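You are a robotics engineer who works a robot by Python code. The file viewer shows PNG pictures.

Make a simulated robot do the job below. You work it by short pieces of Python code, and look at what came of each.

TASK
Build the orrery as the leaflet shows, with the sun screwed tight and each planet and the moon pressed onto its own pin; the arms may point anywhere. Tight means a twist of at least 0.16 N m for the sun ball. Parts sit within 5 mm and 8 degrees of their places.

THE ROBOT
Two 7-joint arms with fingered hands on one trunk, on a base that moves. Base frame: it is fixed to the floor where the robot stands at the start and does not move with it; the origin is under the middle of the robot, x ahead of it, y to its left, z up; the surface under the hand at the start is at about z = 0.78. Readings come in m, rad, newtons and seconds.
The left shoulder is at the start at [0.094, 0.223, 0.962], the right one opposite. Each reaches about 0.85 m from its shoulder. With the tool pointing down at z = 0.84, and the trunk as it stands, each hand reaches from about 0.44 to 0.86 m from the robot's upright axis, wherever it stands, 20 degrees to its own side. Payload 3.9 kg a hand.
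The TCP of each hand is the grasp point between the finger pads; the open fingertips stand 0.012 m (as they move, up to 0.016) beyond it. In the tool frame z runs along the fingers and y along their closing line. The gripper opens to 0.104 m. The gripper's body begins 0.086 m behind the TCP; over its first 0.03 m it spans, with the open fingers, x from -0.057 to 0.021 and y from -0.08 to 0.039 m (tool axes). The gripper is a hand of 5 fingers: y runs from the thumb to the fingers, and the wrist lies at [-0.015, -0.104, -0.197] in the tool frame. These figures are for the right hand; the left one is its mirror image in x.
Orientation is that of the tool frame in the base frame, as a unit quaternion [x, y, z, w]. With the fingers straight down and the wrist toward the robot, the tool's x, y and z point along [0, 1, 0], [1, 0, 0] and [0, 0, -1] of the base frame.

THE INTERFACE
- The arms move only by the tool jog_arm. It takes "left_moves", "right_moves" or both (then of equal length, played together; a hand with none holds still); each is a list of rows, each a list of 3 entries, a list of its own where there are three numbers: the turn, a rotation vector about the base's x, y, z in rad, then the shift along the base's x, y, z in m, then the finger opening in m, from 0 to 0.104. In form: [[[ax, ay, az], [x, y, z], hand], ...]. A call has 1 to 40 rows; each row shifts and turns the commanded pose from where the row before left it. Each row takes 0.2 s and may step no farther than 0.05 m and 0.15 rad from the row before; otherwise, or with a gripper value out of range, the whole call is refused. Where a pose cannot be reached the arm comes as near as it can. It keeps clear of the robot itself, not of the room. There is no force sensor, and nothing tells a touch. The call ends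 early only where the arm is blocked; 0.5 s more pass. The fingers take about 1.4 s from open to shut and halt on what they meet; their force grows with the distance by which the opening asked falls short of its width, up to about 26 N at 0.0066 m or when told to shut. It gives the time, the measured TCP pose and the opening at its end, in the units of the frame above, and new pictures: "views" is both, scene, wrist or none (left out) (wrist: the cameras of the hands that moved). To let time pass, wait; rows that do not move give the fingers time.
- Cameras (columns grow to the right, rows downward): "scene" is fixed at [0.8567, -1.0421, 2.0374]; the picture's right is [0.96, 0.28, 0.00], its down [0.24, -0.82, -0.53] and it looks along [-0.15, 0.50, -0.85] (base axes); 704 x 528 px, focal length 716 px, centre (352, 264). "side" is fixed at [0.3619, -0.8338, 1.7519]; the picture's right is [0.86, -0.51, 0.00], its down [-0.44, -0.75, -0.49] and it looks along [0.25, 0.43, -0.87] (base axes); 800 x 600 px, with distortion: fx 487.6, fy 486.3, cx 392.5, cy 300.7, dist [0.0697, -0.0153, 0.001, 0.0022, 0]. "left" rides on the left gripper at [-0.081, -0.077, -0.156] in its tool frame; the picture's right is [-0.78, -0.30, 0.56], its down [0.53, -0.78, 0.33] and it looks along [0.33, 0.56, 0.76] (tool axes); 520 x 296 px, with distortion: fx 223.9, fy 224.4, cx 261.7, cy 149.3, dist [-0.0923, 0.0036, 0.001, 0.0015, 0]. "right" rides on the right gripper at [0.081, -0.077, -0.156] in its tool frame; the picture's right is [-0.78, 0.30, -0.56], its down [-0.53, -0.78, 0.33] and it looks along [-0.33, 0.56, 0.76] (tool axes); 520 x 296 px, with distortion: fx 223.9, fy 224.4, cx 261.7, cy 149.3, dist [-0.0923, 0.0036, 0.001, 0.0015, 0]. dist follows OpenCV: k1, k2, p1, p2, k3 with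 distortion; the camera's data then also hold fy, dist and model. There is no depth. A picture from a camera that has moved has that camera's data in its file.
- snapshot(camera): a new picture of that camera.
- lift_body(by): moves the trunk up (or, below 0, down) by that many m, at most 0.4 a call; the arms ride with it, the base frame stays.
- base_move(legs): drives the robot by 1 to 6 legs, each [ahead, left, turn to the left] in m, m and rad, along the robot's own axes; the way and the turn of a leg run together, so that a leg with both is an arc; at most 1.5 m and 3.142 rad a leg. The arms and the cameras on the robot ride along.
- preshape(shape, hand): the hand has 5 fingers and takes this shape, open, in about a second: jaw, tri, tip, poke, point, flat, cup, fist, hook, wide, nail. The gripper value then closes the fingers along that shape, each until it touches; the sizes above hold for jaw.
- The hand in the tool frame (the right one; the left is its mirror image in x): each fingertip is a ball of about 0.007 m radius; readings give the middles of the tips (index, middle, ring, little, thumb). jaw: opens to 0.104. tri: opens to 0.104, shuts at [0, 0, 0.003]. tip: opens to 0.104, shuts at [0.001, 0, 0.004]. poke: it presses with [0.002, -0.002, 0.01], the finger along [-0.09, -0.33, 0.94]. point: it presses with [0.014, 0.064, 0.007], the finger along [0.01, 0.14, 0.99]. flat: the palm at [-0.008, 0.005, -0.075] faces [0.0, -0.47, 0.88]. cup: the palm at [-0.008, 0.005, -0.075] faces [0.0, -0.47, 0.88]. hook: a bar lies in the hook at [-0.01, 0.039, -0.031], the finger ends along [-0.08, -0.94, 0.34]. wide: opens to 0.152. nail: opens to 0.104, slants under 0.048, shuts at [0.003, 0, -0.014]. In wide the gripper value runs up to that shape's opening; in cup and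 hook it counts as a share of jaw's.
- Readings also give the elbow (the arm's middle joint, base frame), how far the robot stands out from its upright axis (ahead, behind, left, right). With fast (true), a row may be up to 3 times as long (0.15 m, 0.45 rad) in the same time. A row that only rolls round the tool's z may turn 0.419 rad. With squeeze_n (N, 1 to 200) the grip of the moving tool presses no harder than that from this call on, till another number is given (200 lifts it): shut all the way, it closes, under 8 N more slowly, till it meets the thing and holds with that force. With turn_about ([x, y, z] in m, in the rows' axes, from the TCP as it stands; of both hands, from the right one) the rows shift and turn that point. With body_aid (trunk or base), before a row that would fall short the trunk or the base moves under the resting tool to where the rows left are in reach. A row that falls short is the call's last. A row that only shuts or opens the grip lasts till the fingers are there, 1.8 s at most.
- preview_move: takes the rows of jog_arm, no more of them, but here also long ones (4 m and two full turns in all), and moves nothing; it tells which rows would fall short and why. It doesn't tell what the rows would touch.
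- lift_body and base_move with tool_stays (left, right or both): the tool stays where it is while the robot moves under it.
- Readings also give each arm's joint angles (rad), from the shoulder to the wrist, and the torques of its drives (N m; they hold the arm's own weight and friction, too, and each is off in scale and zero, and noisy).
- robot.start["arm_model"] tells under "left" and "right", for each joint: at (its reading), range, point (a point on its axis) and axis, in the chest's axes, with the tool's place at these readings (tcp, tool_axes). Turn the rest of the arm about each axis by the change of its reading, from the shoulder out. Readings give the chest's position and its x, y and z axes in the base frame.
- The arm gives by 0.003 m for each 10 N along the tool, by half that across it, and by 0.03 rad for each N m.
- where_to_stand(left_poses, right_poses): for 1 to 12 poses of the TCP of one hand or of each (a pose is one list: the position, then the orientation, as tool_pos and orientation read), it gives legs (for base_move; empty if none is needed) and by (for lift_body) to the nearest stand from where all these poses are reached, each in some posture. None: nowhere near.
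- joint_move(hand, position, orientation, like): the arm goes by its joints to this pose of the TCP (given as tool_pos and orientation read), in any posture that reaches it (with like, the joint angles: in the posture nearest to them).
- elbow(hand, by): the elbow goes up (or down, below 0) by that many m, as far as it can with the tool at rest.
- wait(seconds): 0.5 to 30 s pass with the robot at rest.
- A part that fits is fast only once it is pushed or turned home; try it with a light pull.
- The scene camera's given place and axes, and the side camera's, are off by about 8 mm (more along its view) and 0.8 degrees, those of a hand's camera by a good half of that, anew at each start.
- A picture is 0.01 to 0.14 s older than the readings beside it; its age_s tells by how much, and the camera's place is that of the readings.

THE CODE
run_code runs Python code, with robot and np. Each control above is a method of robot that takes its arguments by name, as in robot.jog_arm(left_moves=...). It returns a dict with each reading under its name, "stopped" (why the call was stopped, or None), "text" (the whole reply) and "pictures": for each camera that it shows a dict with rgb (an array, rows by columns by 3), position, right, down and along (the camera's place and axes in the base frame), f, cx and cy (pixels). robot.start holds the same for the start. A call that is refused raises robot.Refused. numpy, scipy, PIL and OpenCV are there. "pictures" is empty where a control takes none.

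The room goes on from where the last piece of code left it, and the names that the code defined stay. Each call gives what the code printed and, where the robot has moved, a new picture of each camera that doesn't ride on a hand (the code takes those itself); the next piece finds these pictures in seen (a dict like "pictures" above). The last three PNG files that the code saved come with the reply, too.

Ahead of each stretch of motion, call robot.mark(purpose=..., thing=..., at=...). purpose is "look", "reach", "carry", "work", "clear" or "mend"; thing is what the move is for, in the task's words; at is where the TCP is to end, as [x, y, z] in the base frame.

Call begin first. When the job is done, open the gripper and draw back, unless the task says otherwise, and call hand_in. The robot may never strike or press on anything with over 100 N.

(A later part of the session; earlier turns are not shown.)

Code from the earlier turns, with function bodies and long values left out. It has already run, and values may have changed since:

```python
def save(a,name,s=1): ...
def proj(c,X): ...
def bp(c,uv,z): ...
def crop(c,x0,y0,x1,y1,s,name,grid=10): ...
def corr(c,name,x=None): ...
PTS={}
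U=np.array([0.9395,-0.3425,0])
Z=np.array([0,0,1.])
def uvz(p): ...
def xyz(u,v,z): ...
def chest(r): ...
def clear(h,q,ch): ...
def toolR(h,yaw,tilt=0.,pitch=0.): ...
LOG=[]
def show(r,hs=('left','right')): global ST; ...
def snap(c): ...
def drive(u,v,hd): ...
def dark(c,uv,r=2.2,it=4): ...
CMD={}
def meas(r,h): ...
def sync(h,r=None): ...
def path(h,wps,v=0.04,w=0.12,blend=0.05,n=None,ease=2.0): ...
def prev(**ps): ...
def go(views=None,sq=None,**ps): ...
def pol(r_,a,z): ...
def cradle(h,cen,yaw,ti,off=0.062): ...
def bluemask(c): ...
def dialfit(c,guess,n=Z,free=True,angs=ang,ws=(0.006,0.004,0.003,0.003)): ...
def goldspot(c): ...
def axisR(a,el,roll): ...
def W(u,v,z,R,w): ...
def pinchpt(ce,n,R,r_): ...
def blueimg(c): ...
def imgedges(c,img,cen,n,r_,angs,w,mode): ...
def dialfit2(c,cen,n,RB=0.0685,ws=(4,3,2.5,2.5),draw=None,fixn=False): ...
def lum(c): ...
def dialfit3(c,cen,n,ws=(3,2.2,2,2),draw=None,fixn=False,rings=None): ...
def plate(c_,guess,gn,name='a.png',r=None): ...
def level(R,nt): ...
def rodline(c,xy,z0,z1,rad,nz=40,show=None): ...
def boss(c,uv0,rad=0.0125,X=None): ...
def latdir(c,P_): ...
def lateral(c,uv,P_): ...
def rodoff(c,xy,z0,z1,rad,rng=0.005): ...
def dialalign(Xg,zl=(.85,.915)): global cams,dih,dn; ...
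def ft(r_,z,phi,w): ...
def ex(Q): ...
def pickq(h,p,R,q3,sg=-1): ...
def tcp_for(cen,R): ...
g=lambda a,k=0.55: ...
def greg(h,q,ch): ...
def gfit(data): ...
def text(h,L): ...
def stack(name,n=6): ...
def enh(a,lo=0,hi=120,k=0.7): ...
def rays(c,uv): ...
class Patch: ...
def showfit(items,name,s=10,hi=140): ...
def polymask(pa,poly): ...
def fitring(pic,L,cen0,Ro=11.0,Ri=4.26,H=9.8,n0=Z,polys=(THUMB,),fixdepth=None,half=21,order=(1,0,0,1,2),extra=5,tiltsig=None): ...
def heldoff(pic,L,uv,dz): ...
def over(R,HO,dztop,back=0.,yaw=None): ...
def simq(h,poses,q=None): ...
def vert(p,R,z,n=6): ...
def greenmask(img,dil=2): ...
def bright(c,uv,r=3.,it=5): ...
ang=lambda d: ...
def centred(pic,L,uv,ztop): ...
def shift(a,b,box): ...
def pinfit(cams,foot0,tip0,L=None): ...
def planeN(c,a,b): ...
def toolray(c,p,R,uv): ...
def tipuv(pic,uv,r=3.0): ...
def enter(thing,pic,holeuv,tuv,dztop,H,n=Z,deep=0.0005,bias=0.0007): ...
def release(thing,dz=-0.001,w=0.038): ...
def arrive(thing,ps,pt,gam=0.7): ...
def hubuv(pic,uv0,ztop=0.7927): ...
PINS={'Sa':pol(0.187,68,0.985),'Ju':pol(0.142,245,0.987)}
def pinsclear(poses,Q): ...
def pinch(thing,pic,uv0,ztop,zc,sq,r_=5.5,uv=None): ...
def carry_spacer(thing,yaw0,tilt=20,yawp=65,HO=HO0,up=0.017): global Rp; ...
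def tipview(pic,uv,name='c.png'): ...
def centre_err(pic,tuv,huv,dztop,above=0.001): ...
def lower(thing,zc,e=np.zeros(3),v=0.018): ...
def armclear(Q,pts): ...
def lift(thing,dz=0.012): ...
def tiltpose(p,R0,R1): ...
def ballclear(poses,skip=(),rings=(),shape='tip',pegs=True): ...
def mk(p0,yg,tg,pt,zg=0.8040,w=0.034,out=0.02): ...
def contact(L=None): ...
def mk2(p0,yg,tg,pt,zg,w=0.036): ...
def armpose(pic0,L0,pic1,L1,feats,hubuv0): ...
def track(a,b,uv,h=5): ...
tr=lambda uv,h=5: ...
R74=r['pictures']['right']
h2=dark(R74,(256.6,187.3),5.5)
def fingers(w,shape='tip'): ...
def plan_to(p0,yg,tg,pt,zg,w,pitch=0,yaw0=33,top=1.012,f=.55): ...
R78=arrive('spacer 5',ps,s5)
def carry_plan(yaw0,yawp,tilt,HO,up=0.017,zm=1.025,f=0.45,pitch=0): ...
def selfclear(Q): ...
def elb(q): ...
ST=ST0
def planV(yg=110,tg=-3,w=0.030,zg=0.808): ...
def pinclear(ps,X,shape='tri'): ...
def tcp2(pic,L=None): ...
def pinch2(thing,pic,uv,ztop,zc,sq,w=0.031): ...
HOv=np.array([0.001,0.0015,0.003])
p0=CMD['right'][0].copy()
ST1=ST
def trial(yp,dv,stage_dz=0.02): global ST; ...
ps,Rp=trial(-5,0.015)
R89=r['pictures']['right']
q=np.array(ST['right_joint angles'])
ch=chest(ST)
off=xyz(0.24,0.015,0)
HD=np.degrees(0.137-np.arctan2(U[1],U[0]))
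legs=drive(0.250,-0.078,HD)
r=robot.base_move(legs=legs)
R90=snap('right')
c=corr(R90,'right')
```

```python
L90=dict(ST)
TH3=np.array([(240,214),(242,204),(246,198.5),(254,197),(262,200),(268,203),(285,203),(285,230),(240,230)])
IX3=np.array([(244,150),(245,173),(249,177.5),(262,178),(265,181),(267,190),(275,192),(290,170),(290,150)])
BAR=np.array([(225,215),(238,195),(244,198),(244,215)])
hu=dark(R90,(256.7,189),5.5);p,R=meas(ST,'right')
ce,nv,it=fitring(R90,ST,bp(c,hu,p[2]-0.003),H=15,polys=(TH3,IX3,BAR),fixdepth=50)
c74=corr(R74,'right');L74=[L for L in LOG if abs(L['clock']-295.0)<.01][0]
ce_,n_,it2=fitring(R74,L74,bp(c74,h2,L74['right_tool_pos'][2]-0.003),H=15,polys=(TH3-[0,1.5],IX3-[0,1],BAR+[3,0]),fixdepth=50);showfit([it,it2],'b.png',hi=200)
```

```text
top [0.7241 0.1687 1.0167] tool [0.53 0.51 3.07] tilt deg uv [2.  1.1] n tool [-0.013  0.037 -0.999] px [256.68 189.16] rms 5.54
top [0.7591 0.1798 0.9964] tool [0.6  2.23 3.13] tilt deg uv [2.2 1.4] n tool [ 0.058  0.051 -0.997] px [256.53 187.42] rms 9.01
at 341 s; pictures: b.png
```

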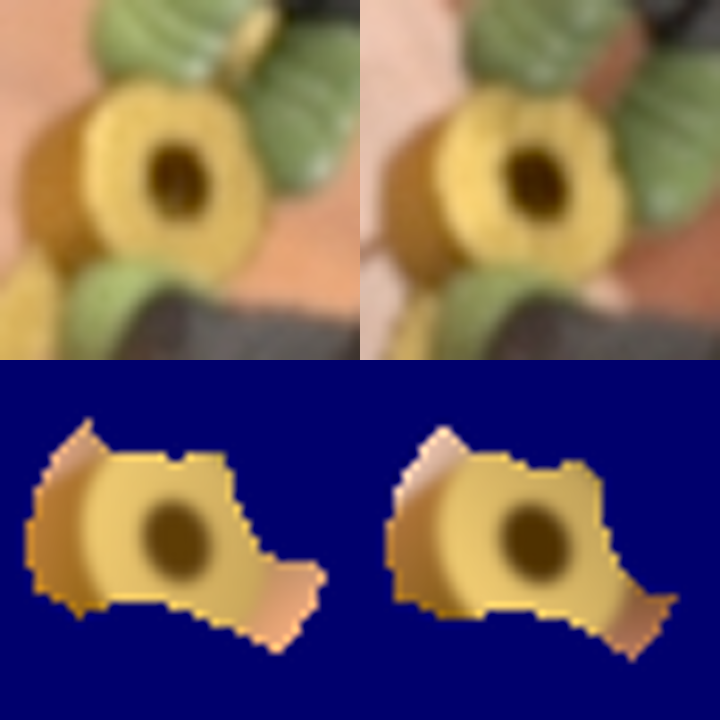

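```python
T=bp(c,(218.8,165.9),0.9762);print(uvz(T))
Rp=toolR('right',-4.5,-0.8);hov=over(Rp,np.array([0.0005,0.001,0.003]),0.022,0.017)+(T-PTS['ptop'])
ps=path('right',[(hov,Rp,0.)],v=0.012,w=0.1);ps=[(a,b,0.) for a,b,_ in ps]
Q,cl=simq('right',ps+vert(hov+0.017*Rp[:,0],Rp,0.94));print(len(ps),cl.round(3),Q[[len(ps)-1,-1]].round(2))
robot.mark(purpose='carry',thing='Venus arm',at=hov.tolist())
r=go(right=ps,views='wrist');R91=r['pictures']['right'];c=corr(R91,'right')
crop(enh(R91['rgb'].astype(float),0,230),200,160,290,250,10,'a.png');print(proj(c,[T]));tu=bright(R91,proj(c,T)[0],3);print(tu,dark(R91,(256.7,189),5.5));tipview(R91,tu)
```

```text
[0.7462 0.1933 0.9762]
4 [0.065 0.062 0.061 0.062 0.067 0.06  0.054 0.049 0.043 0.038] [[ 1.16  0.07 -1.19  1.33  0.42 -1.82  1.54]
 [ 1.1   0.01 -1.25  1.17  0.37 -1.68  1.57]]
right meas-cmd uvz [-0.4648 -0.3415  1.1933] mm [-0.0001 -0.003   0.0034]
clock 341.8 stopped None
right uvz [0.7434 0.1756 1.0024] w 0.0136 q [ 1.19  0.08 -1.24  1.33  0.47 -1.81  1.57] el [ 0.6415 -0.1285  1.1561] clr 0.072
["right joints allow a turn about the tool's z of: [1.047, -2.618]"]
[[227.0708 181.9858]]
[230.4072 181.6615] [256.8446 189.0637]
at 342 s; pictures: scene, side, a.png, c.png
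```

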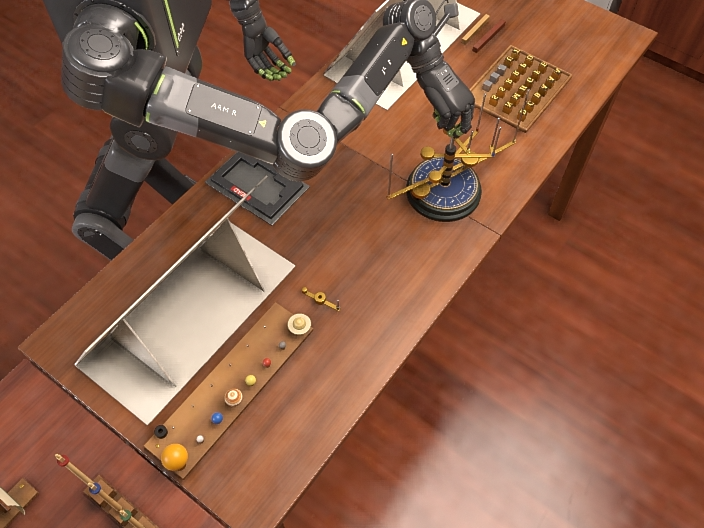

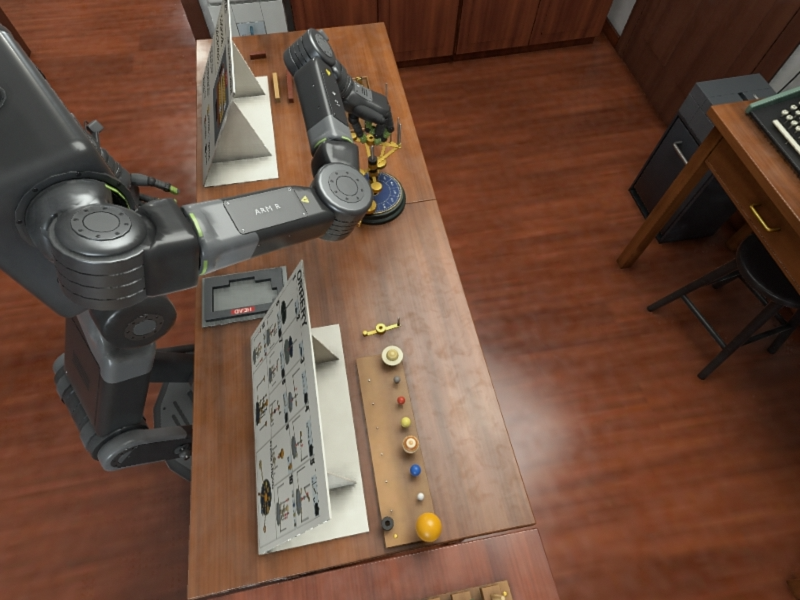

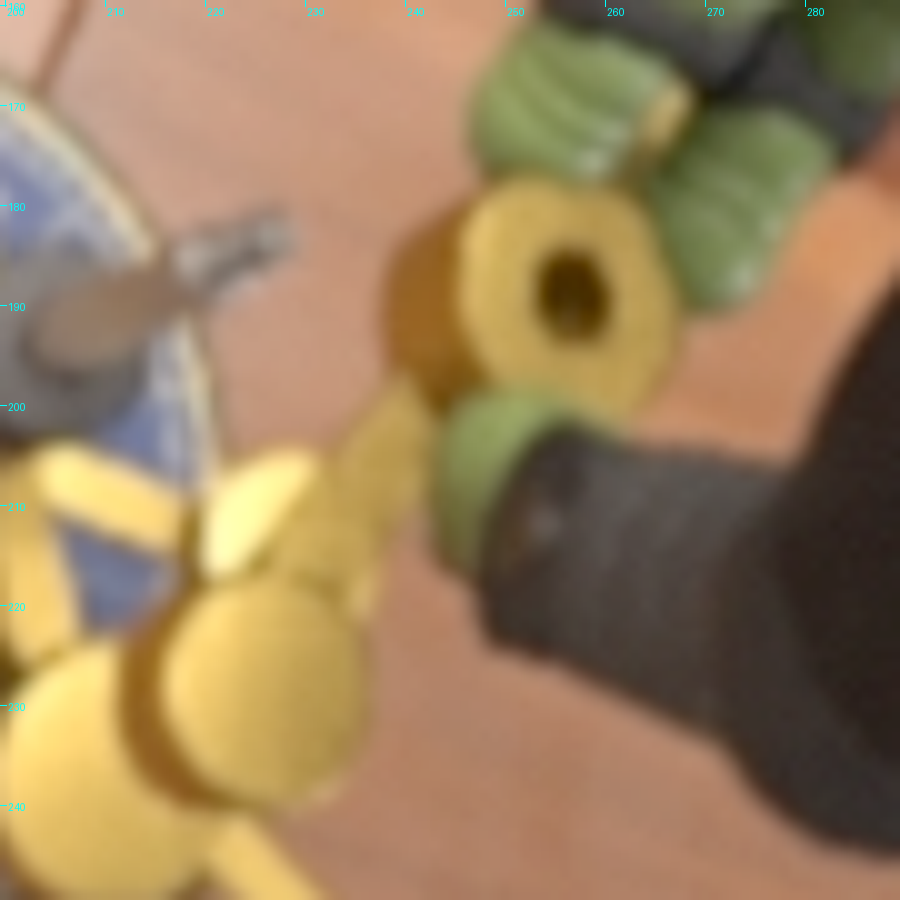

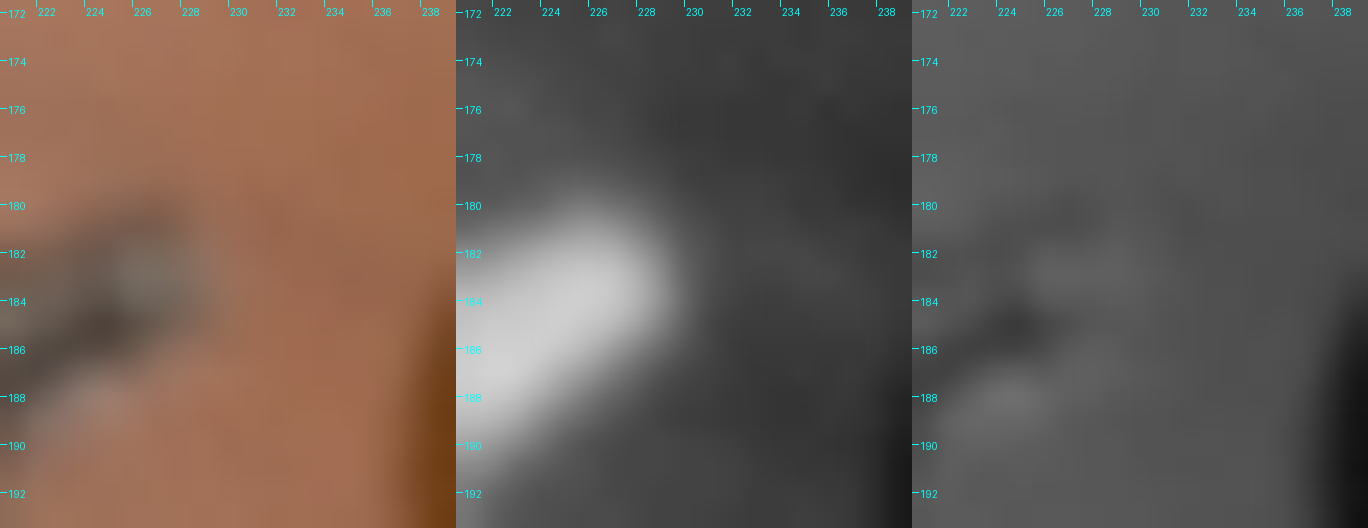

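```python
R92=enter('Venus arm',R91,(256.8,189.1),(226.7,183.0),-0.003,0.015,n=Z,deep=0.0005,bias=0.0);contact()
```

```text
tip [0.7452 0.1933 0.9762] top [0.7425 0.175  0.9994] step [ 2.6977 18.3224  0.    ] dz -0.023699999999999943 gap 0.008199999999999985
right meas-cmd uvz [-0.0833 -2.0018  1.5933] mm [-0.0001 -0.003   0.0034]
clock 344.0 stopped None
right uvz [0.7465 0.1923 0.9791] w 0.0137 q [ 1.17  0.02 -1.26  1.21  0.44 -1.74  1.56] el [ 0.6304 -0.116   1.1512] clr 0.064
["right joints allow a turn about the tool's z of: [0.873, -2.443]"]
[[0.0092, 0.0134, 0.0039], [-0.0085, 0.0117, 0.0037], [-0.0245, -0.0035, -0.0657], [-0.0364, -0.0063, -0.071], [0.001, -0.0155, 0.003]] [14.96, -2.24, 8.18, 2.73, -1.1, 0.26, -0.04]
F uvz [-2.6 -1.6  1. ] M [ 0.12  0.11 -0.08]
Fz only 1.1 at offset [-0.567 -0.142  0.   ] res [ 0.02  0.48  0.48 -0.27 -0.01  0.2  -0.25]
at 344 s; pictures: scene, side, a.png
```

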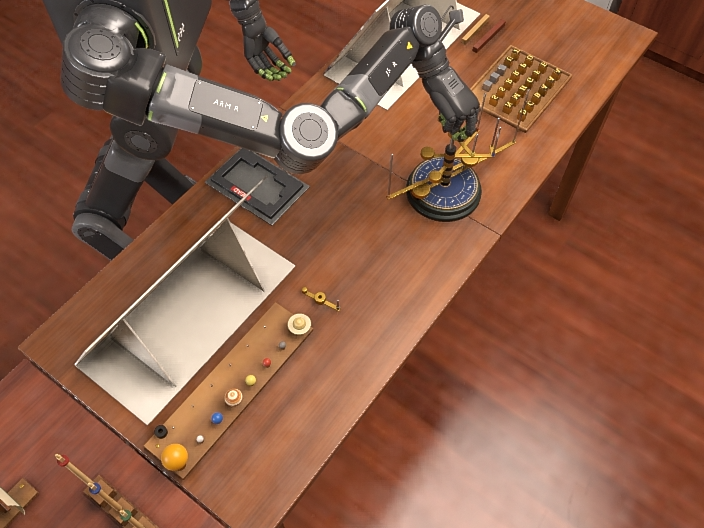

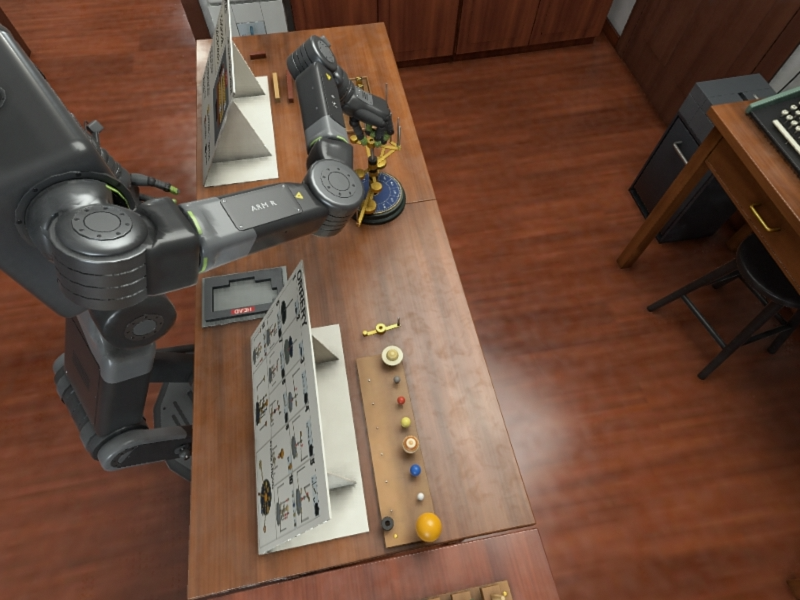

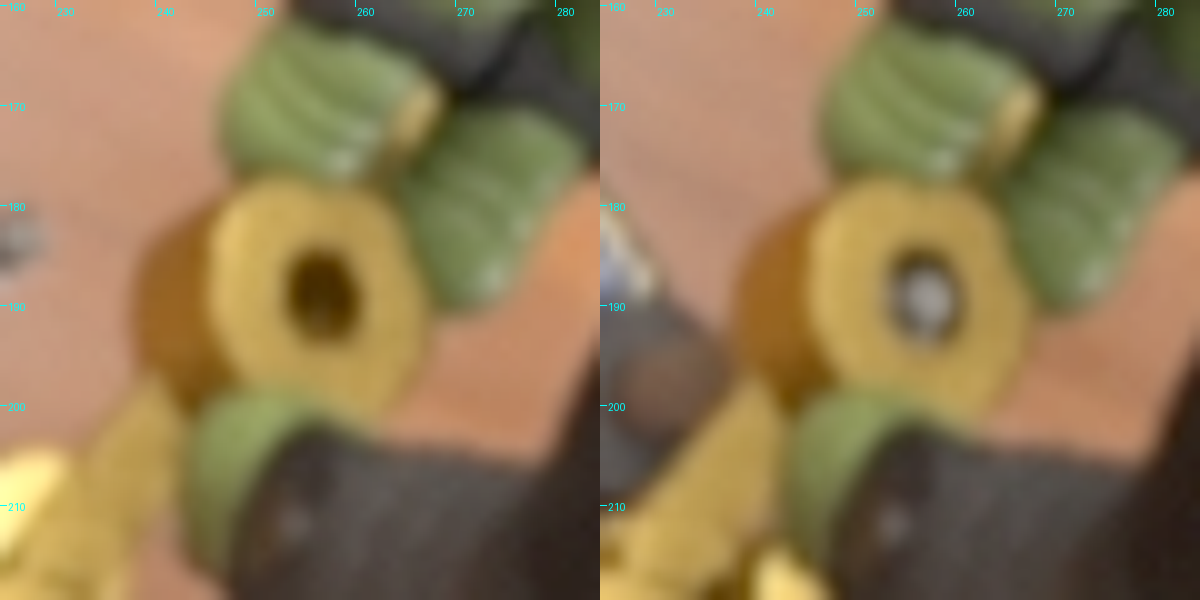

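```python
R93=lower('Venus arm',0.9393);contact();print(uvz(tcp2(R93)[0]))
```

```text
right meas-cmd uvz [-1.0913 -2.1564  2.1   ] mm [-0.0013 -0.0046  0.0006]
clock 345.5 stopped None
right uvz [0.7455 0.1921 0.9414] w 0.0143 q [ 1.13  0.01 -1.31  1.16  0.42 -1.66  1.6 ] el [ 0.6194 -0.1202  1.1355] clr 0.049
["right joints allow a turn about the tool's z of: [0.698, -2.443]"]
[[0.0092, 0.0134, 0.0039], [-0.0085, 0.0117, 0.0037], [-0.0245, -0.0035, -0.0657], [-0.0364, -0.0063, -0.071], [0.0007, -0.0164, 0.0021]] [13.47, -3.89, 7.38, 3.34, -0.42, 0.51, -0.03]
dial [0.7453 0.1915 0.8113] (0.1363578534175872, [61, 59])
F uvz [-0.4 -3.   3.2] M [ 0.11  0.09 -0.09]
Fz only 2.4 at offset [-0.026 -0.19   0.   ] res [-0.28 -0.83 -0.37  0.38 -0.03  0.27 -0.39]
[0.7445 0.192  0.941 ]
at 346 s; pictures: scene, side, b.png, a.png
```

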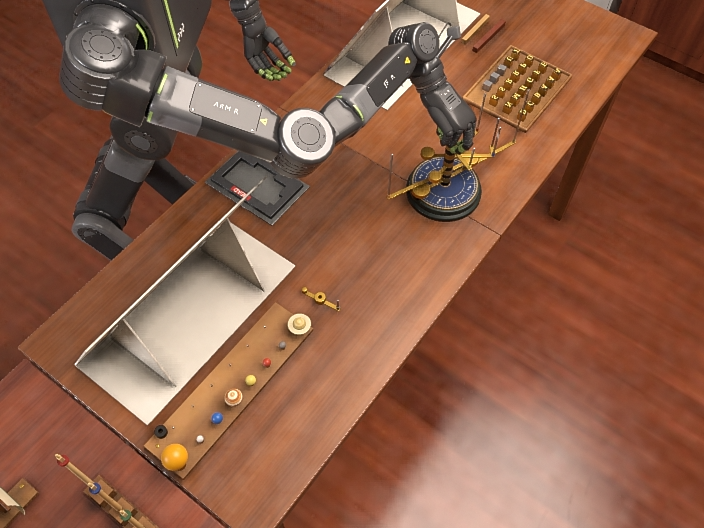

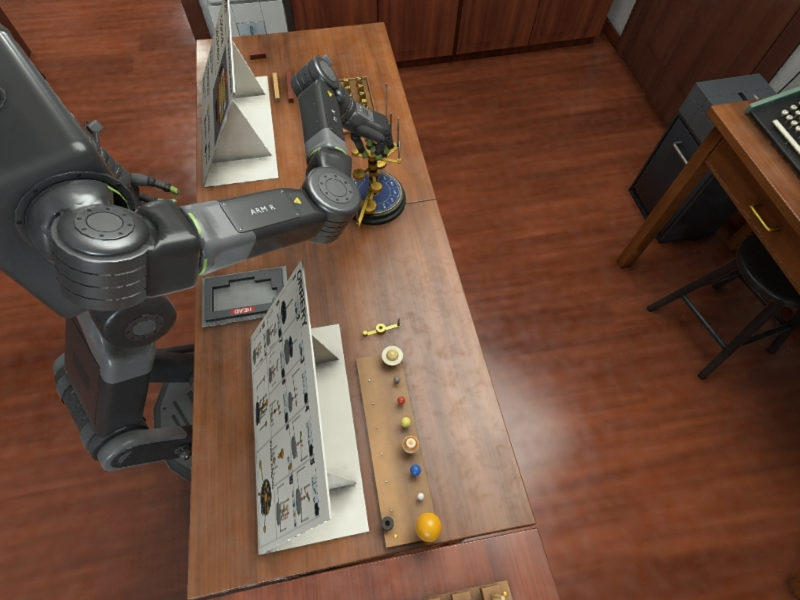

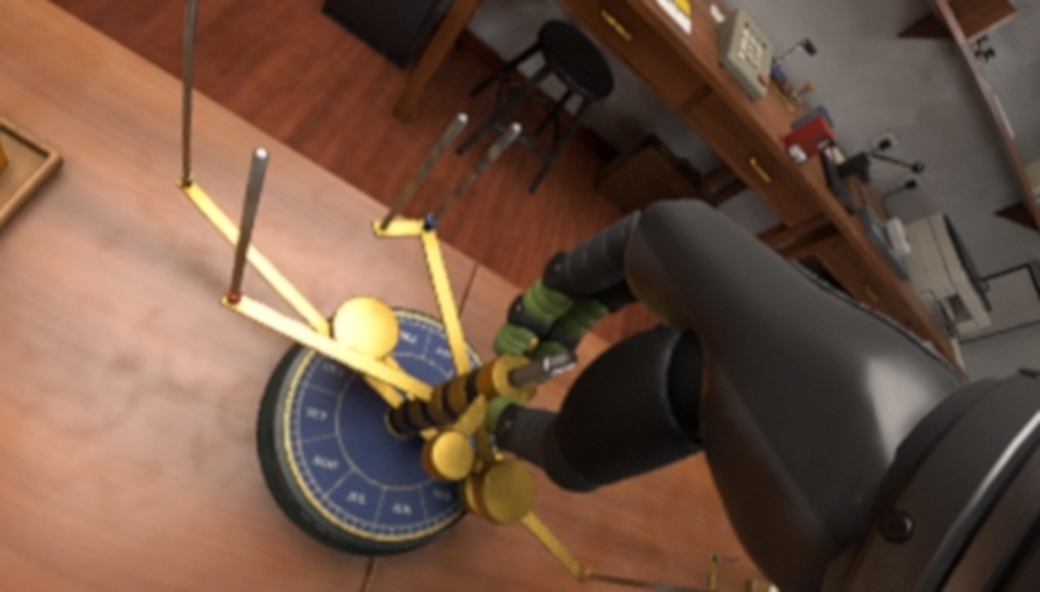

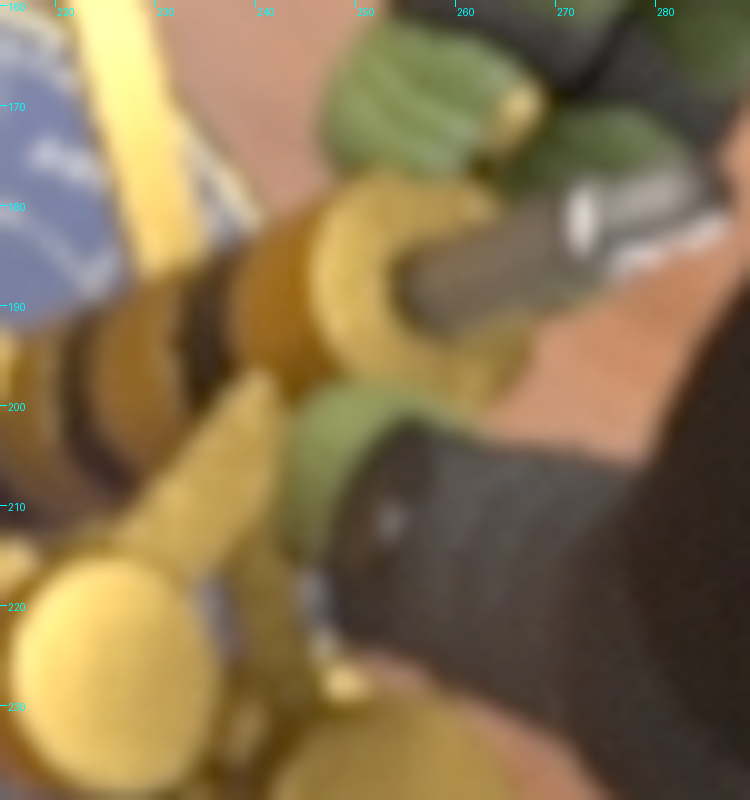

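```python
c78=corr(R78,'right');s6=bp(c78,dark(R78,(208.4,149.3),3.5),0.7991);print(uvz(s6),uvz(bp(c78,bright(R78,(222.5,172),2.5),0.797)),uvz(bp(c78,(174.5,155),0.797)))
PINS['Ve']=pol(0.062,-24,0.987)
p0=CMD['right'][0]+[0,0,-0.001]
for yg in(110,120,130,140):
    for tg in(0,8):
        ps=plan_to(p0,yg,tg,s6,0.802,0.031,yaw0=-5,f=.6);Q,cl=simq('right',ps)
        print(yg,tg,len(ps),cl[3:].min().round(3),Q[-1].round(2),'q6',np.abs(Q[:,5]).min().round(2),ballclear(ps[-4:]+[(ps[-1][0],ps[-1][1],0.018)],shape='tri'),ballclear(ps[-4:],shape='tri',pegs=False))
```

```text
[ 0.6387 -0.5625  0.7991] [ 0.6511 -0.5439  0.797 ] [ 0.6537 -0.5843  0.797 ]
110 0 26 -0.152 [ 1.4   1.6  -2.55  1.13  2.82 -1.11 -2.65] q6 0.77 (0.0048, 'peg', 13, 4) (0.0164, 'bSu', 10, 3)
110 8 26 0.031 [ 0.51  1.45 -1.65  0.9   2.78 -1.29 -2.56] q6 0.9 (0.0048, 'peg', 13, 4) (0.0145, 'bSu', 10, 3)
120 0 26 0.033 [ 0.63  1.49 -1.82  0.97  2.81 -1.24 -2.8 ] q6 0.85 (0.0081, 'peg', 13, 4) (0.0174, 'bSu', 6, 3)
120 8 26 0.034 [ 0.46  1.43 -1.53  0.91  2.6  -1.33 -2.6 ] q6 0.95 (0.0081, 'peg', 13, 4) (0.0104, 'bSu', 6, 3)
130 0 27 0.034 [ 0.57  1.47 -1.69  0.97  2.65 -1.28 -2.84] q6 0.91 (0.0114, 'bSu', 6, 3) (0.0114, 'bSu', 6, 3)
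130 8 27 0.036 [ 0.44  1.43 -1.44  0.93  2.44 -1.36 -2.65] q6 0.97 (0.0053, 'bSu', 6, 3) (0.0053, 'bSu', 6, 3)
140 0 28 0.03 [ 0.54  1.46 -1.59  0.99  2.49 -1.31 -2.89] q6 0.93 (0.0063, 'bSu', 6, 3) (0.0063, 'bSu', 6, 3)
140 8 28 0.03 [ 0.43  1.42 -1.38  0.98  2.29 -1.38 -2.7 ] q6 0.99 (0.0016, 'bSu', 6, 4) (0.0016, 'bSu', 6, 3)
at 346 s; pictures: none, as the robot has not moved
```

```python
p0,R94=release('Venus arm',dz=-0.001,w=0.034)
c=corr(R94,'right');print(proj(c,[PTS['ptop'],np.r_[PTS['ptop'][:2],0.9378]]))
crop(enh(R94['rgb'].astype(float),0,220),215,140,320,240,9,'c.png');L94=dict(ST)
s6=xyz(0.6405,-0.5625,0.7991)
ps=plan_to(p0,122,3,s6,0.8045,0.031,yaw0=-5,f=.6,top=1.016);Q,cl=simq('right',ps)
print([uvz(x[0]).round(3) for x in ps[:6]]);print(pinclear(ps[:8],PINS['Ve']).round(3),pinclear(ps[:8],PINS['post']).round(3),pinclear(ps[:10],PINS['Ju']).round(3),ballclear(ps[-4:],shape='tri'))
```

```text
right meas-cmd uvz [-0.92   -2.6261  2.2   ] mm [-0.0017 -0.0018  0.0023]
clock 347.2 stopped None
right uvz [0.7456 0.1917 0.9405] w 0.0355 q [ 1.13  0.01 -1.31  1.17  0.42 -1.66  1.6 ] el [ 0.6222 -0.1153  1.1378] clr 0.049
["right joints allow a turn about the tool's z of: [0.698, -2.443]"]
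[[288.8956 177.9581]
 [258.5396 188.7984]]
[array([0.747, 0.194, 0.959]), array([0.748, 0.187, 0.995]), array([0.753, 0.159, 1.016]), array([0.758, 0.125, 1.025]), array([0.76 , 0.087, 1.027]), array([0.763, 0.052, 1.027])]
[0.014 0.024 0.029 0.048 0.076 0.105 0.135 0.167] [0.017 0.02  0.044 0.075 0.104 0.133 0.163 0.194] [0.097 0.101 0.099 0.076 0.059 0.064 0.086 0.117 0.141 0.165] (0.0116, 'peg', 13, 3)
at 347 s; pictures: scene, side, c.png
```

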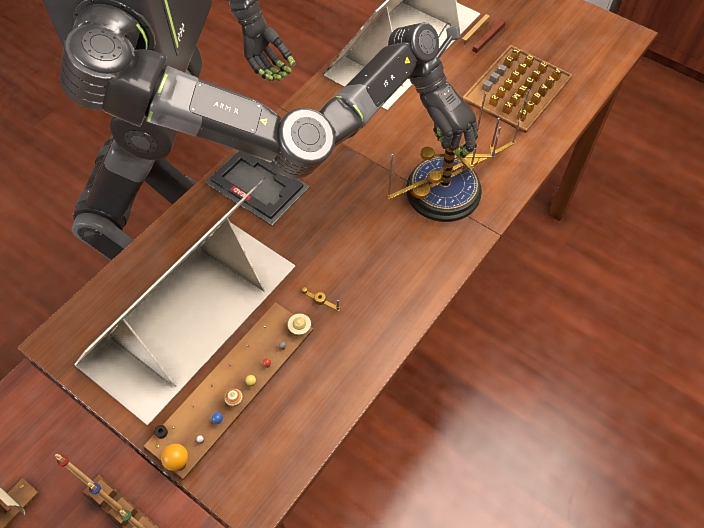

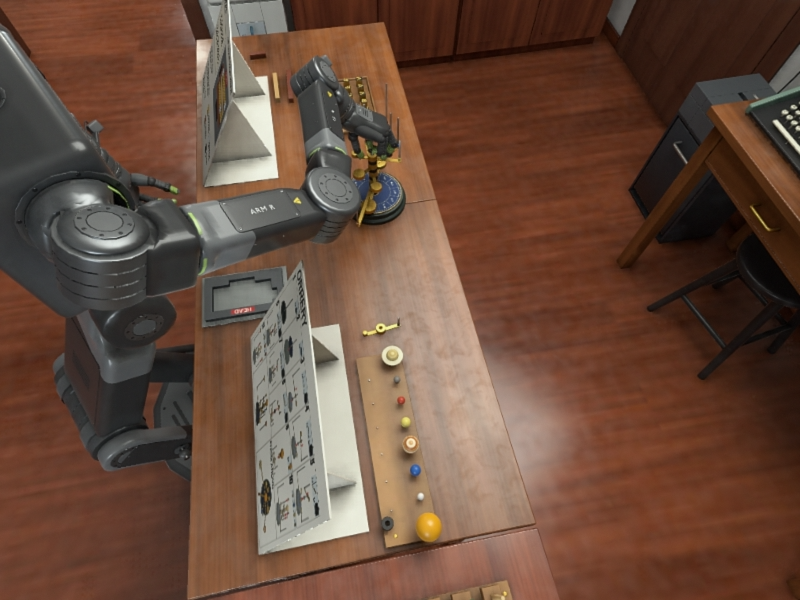

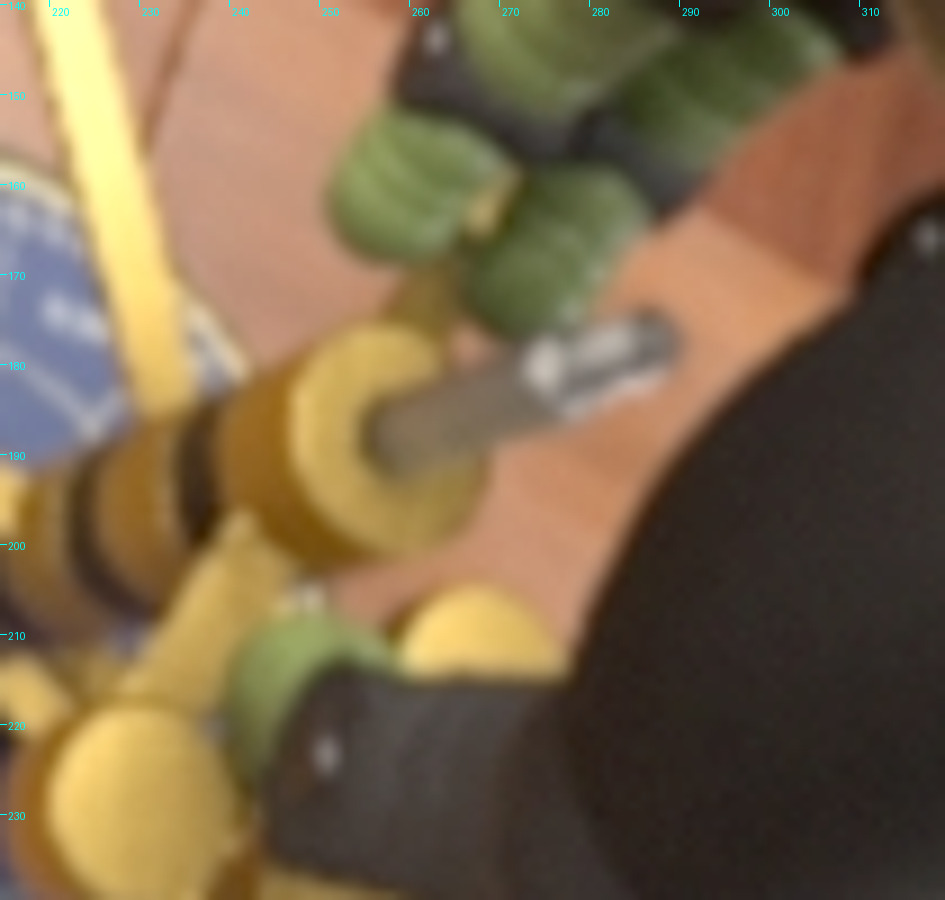

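```python
R95=arrive('spacer 6',ps,s6);print(ST['right_fingertips']);contact();L95=dict(ST)
```

```text
27 cl 0.036 minq6 0.91 [ 0.55  1.47 -1.67  0.95  2.69 -1.28 -2.72]
right meas-cmd uvz [-1.9908 -3.3744  2.6   ] mm [0.0014 0.0006 0.0035]
clock 353.1 stopped None
right uvz [ 0.6387 -0.5649  0.8071] w 0.0317 q [ 0.56  1.49 -1.68  0.98  2.68 -1.27 -2.72] el [ 0.5382 -0.5451  1.231 ] clr 0.039
["right joints allow a turn about the tool's z of: [0.175, -0.698]"]
[2.34, 11.1, 4.15, -1.96, 0.47, -0.47, -0.12] [-0.31 -1.15 -1.07  0.79 -0.12  0.25 -0.19]
[[0.0089, 0.0233, 0.0042], [-0.0096, 0.0222, 0.0044], [-0.0248, -0.0069, -0.0551], [-0.0366, -0.0074, -0.063], [-0.001, -0.0248, 0.0029]]
F uvz [ 1.3 -0.4  3.7] M [-0.05  0.16 -0.04]
Fz only 4.3 at offset [ 0.027 -0.041  0.   ] res [ 0.15  0.43 -0.69  0.36 -0.09 -0.   -0.13]
at 353 s; pictures: scene, side, a.png, b.png
```

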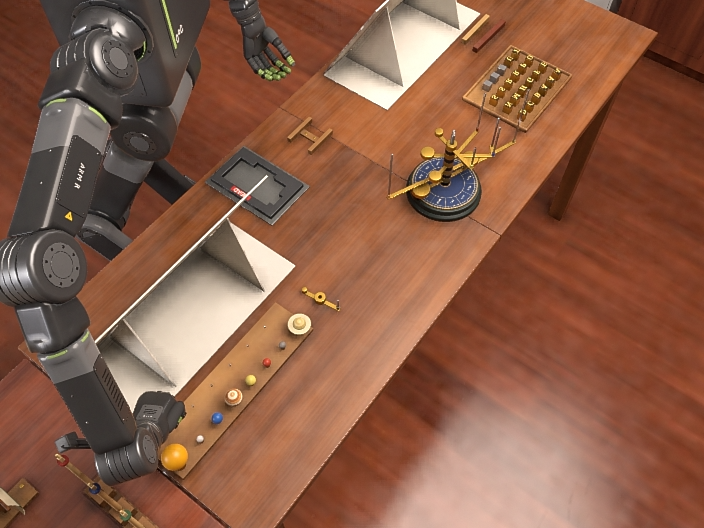

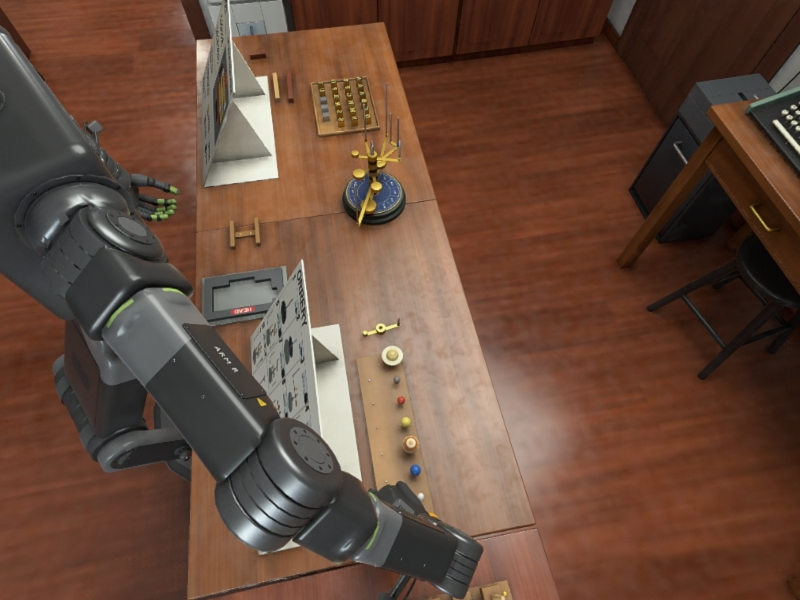

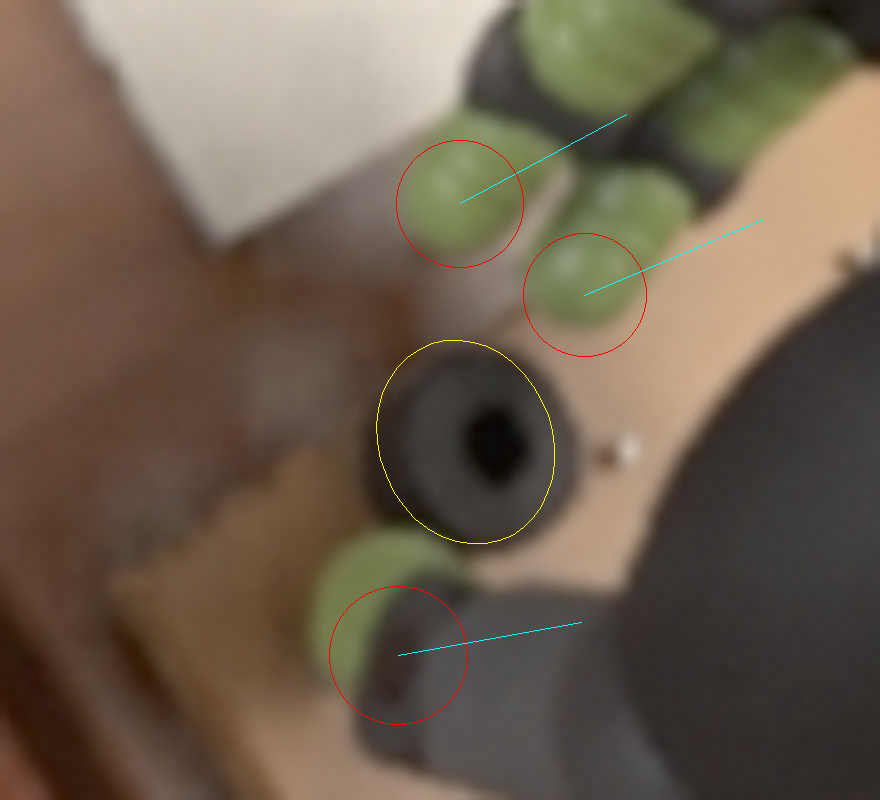

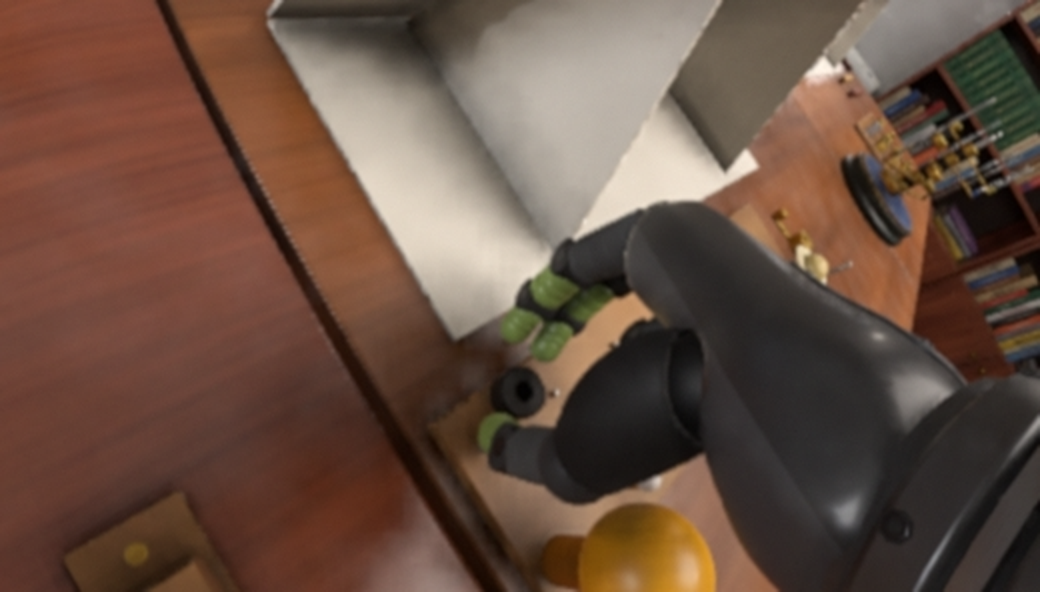

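```python
print(uvz(tcp2(R95)[0]))
CMD['right'][0]=CMD['right'][0]+xyz(-0.001,-0.0023,0.0022)
hu=dark(R95,(261.5,195.3),4.5)
R96=pinch2('spacer 6',R95,hu,0.7991,0.8008,8)
```

```text
[ 0.6376 -0.5651  0.8068]
[261.3632 195.0989] [6.7266 3.2326 0.    ]
right meas-cmd uvz [-0.8013  0.6623  1.2   ] mm [0.0014 0.0006 0.0035]
clock 355.0 stopped None
right uvz [ 0.6456 -0.5599  0.802 ] w 0.0175 q [ 0.57  1.46 -1.67  0.95  2.68 -1.28 -2.7 ] el [ 0.5411 -0.5383  1.2245] clr 0.037
["right joints allow a turn about the tool's z of: [0.175, -0.698]"]
[[0.0095, 0.0148, 0.0039], [-0.0082, 0.0098, 0.0037], [-0.0248, -0.0069, -0.0551], [-0.0366, -0.0074, -0.063], [-0.0004, -0.0195, 0.0033]] [ 0.07 -1.05 -1.61  0.49 -0.66  1.1  -0.19] [ 0.6445 -0.5609  0.8016]
at 355 s; pictures: scene, side, a.png
```

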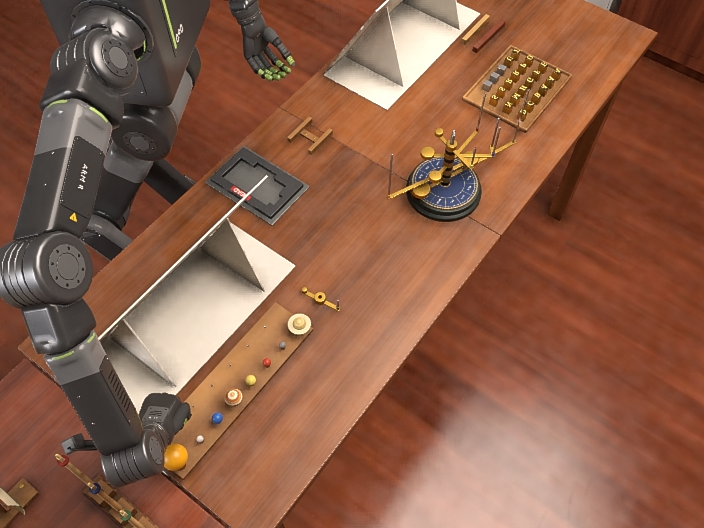

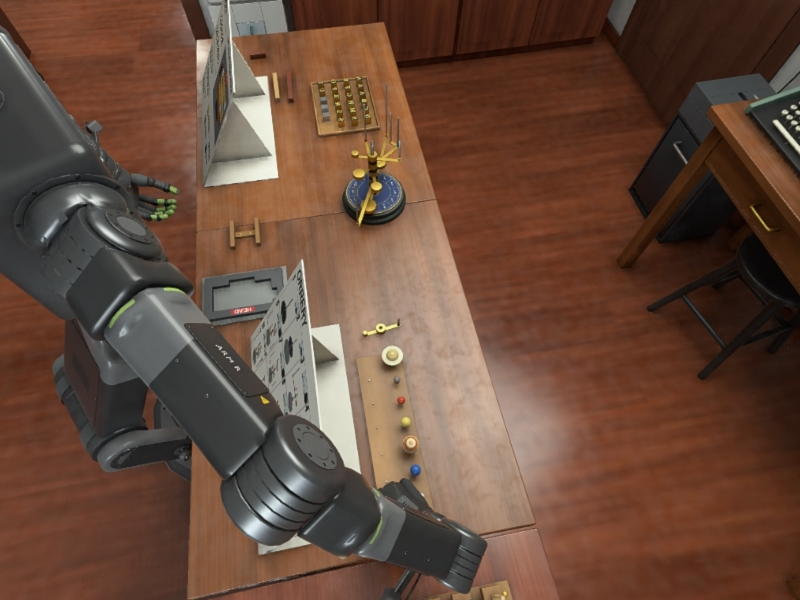

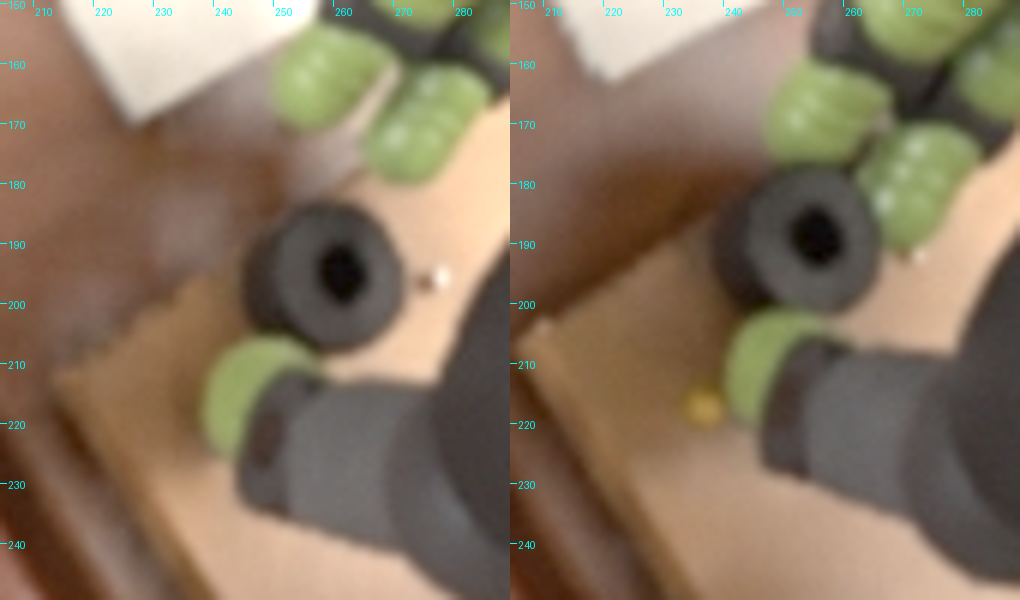

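```python
R97=lift('spacer 6',0.014);L97=dict(ST)
p,R=meas(ST,'right');c=corr(R97,'right')
TH4=np.array([(238,216),(240,205),(245,200.5),(254,199.5),(262,204),(268,206),(285,206),(285,230),(238,230)])
IX4=np.array([(245,150),(246,173),(250,178),(260,178),(262,181),(265,191),(273,194),(290,170),(290,150)])
ce,n6,it=fitring(R97,ST,bp(c,(255.6,189),p[2]-0.003),polys=(TH4,IX4),fixdepth=50);showfit([it],'b.png',hi=200)
crop(enh(R97['rgb'].astype(float),0,150),225,150,290,230,10,'a.png');save(R97['rgb'],'c.png',2)
```

```text
right meas-cmd uvz [-0.1006  0.492  -1.    ] mm [0.0014 0.0006 0.0035]
clock 356.9 stopped None
right uvz [ 0.6463 -0.5601  0.8138] w 0.0108 q [ 0.58  1.5  -1.65  1.    2.65 -1.28 -2.68] el [ 0.5395 -0.5454  1.2343] clr 0.046
["right joints allow a turn about the tool's z of: [0.175, -0.873]"]
[[0.0093, 0.0143, 0.0038], [-0.0089, 0.0037, 0.0019], [-0.0249, -0.006, -0.0626], [-0.036, -0.0069, -0.0681], [-0.0004, -0.0155, 0.0018]] [-0.45 -1.03 -1.22  0.56 -0.2   0.34 -0.15]
top [ 0.6454 -0.5576  0.8111] tool [-0.75  2.61  2.68] tilt deg uv [-10.3  25.7] n tool [-0.042  0.477 -0.878] px [256.87 190.31] rms 9.79
at 357 s; pictures: scene, side, b.png, a.png, c.png
```

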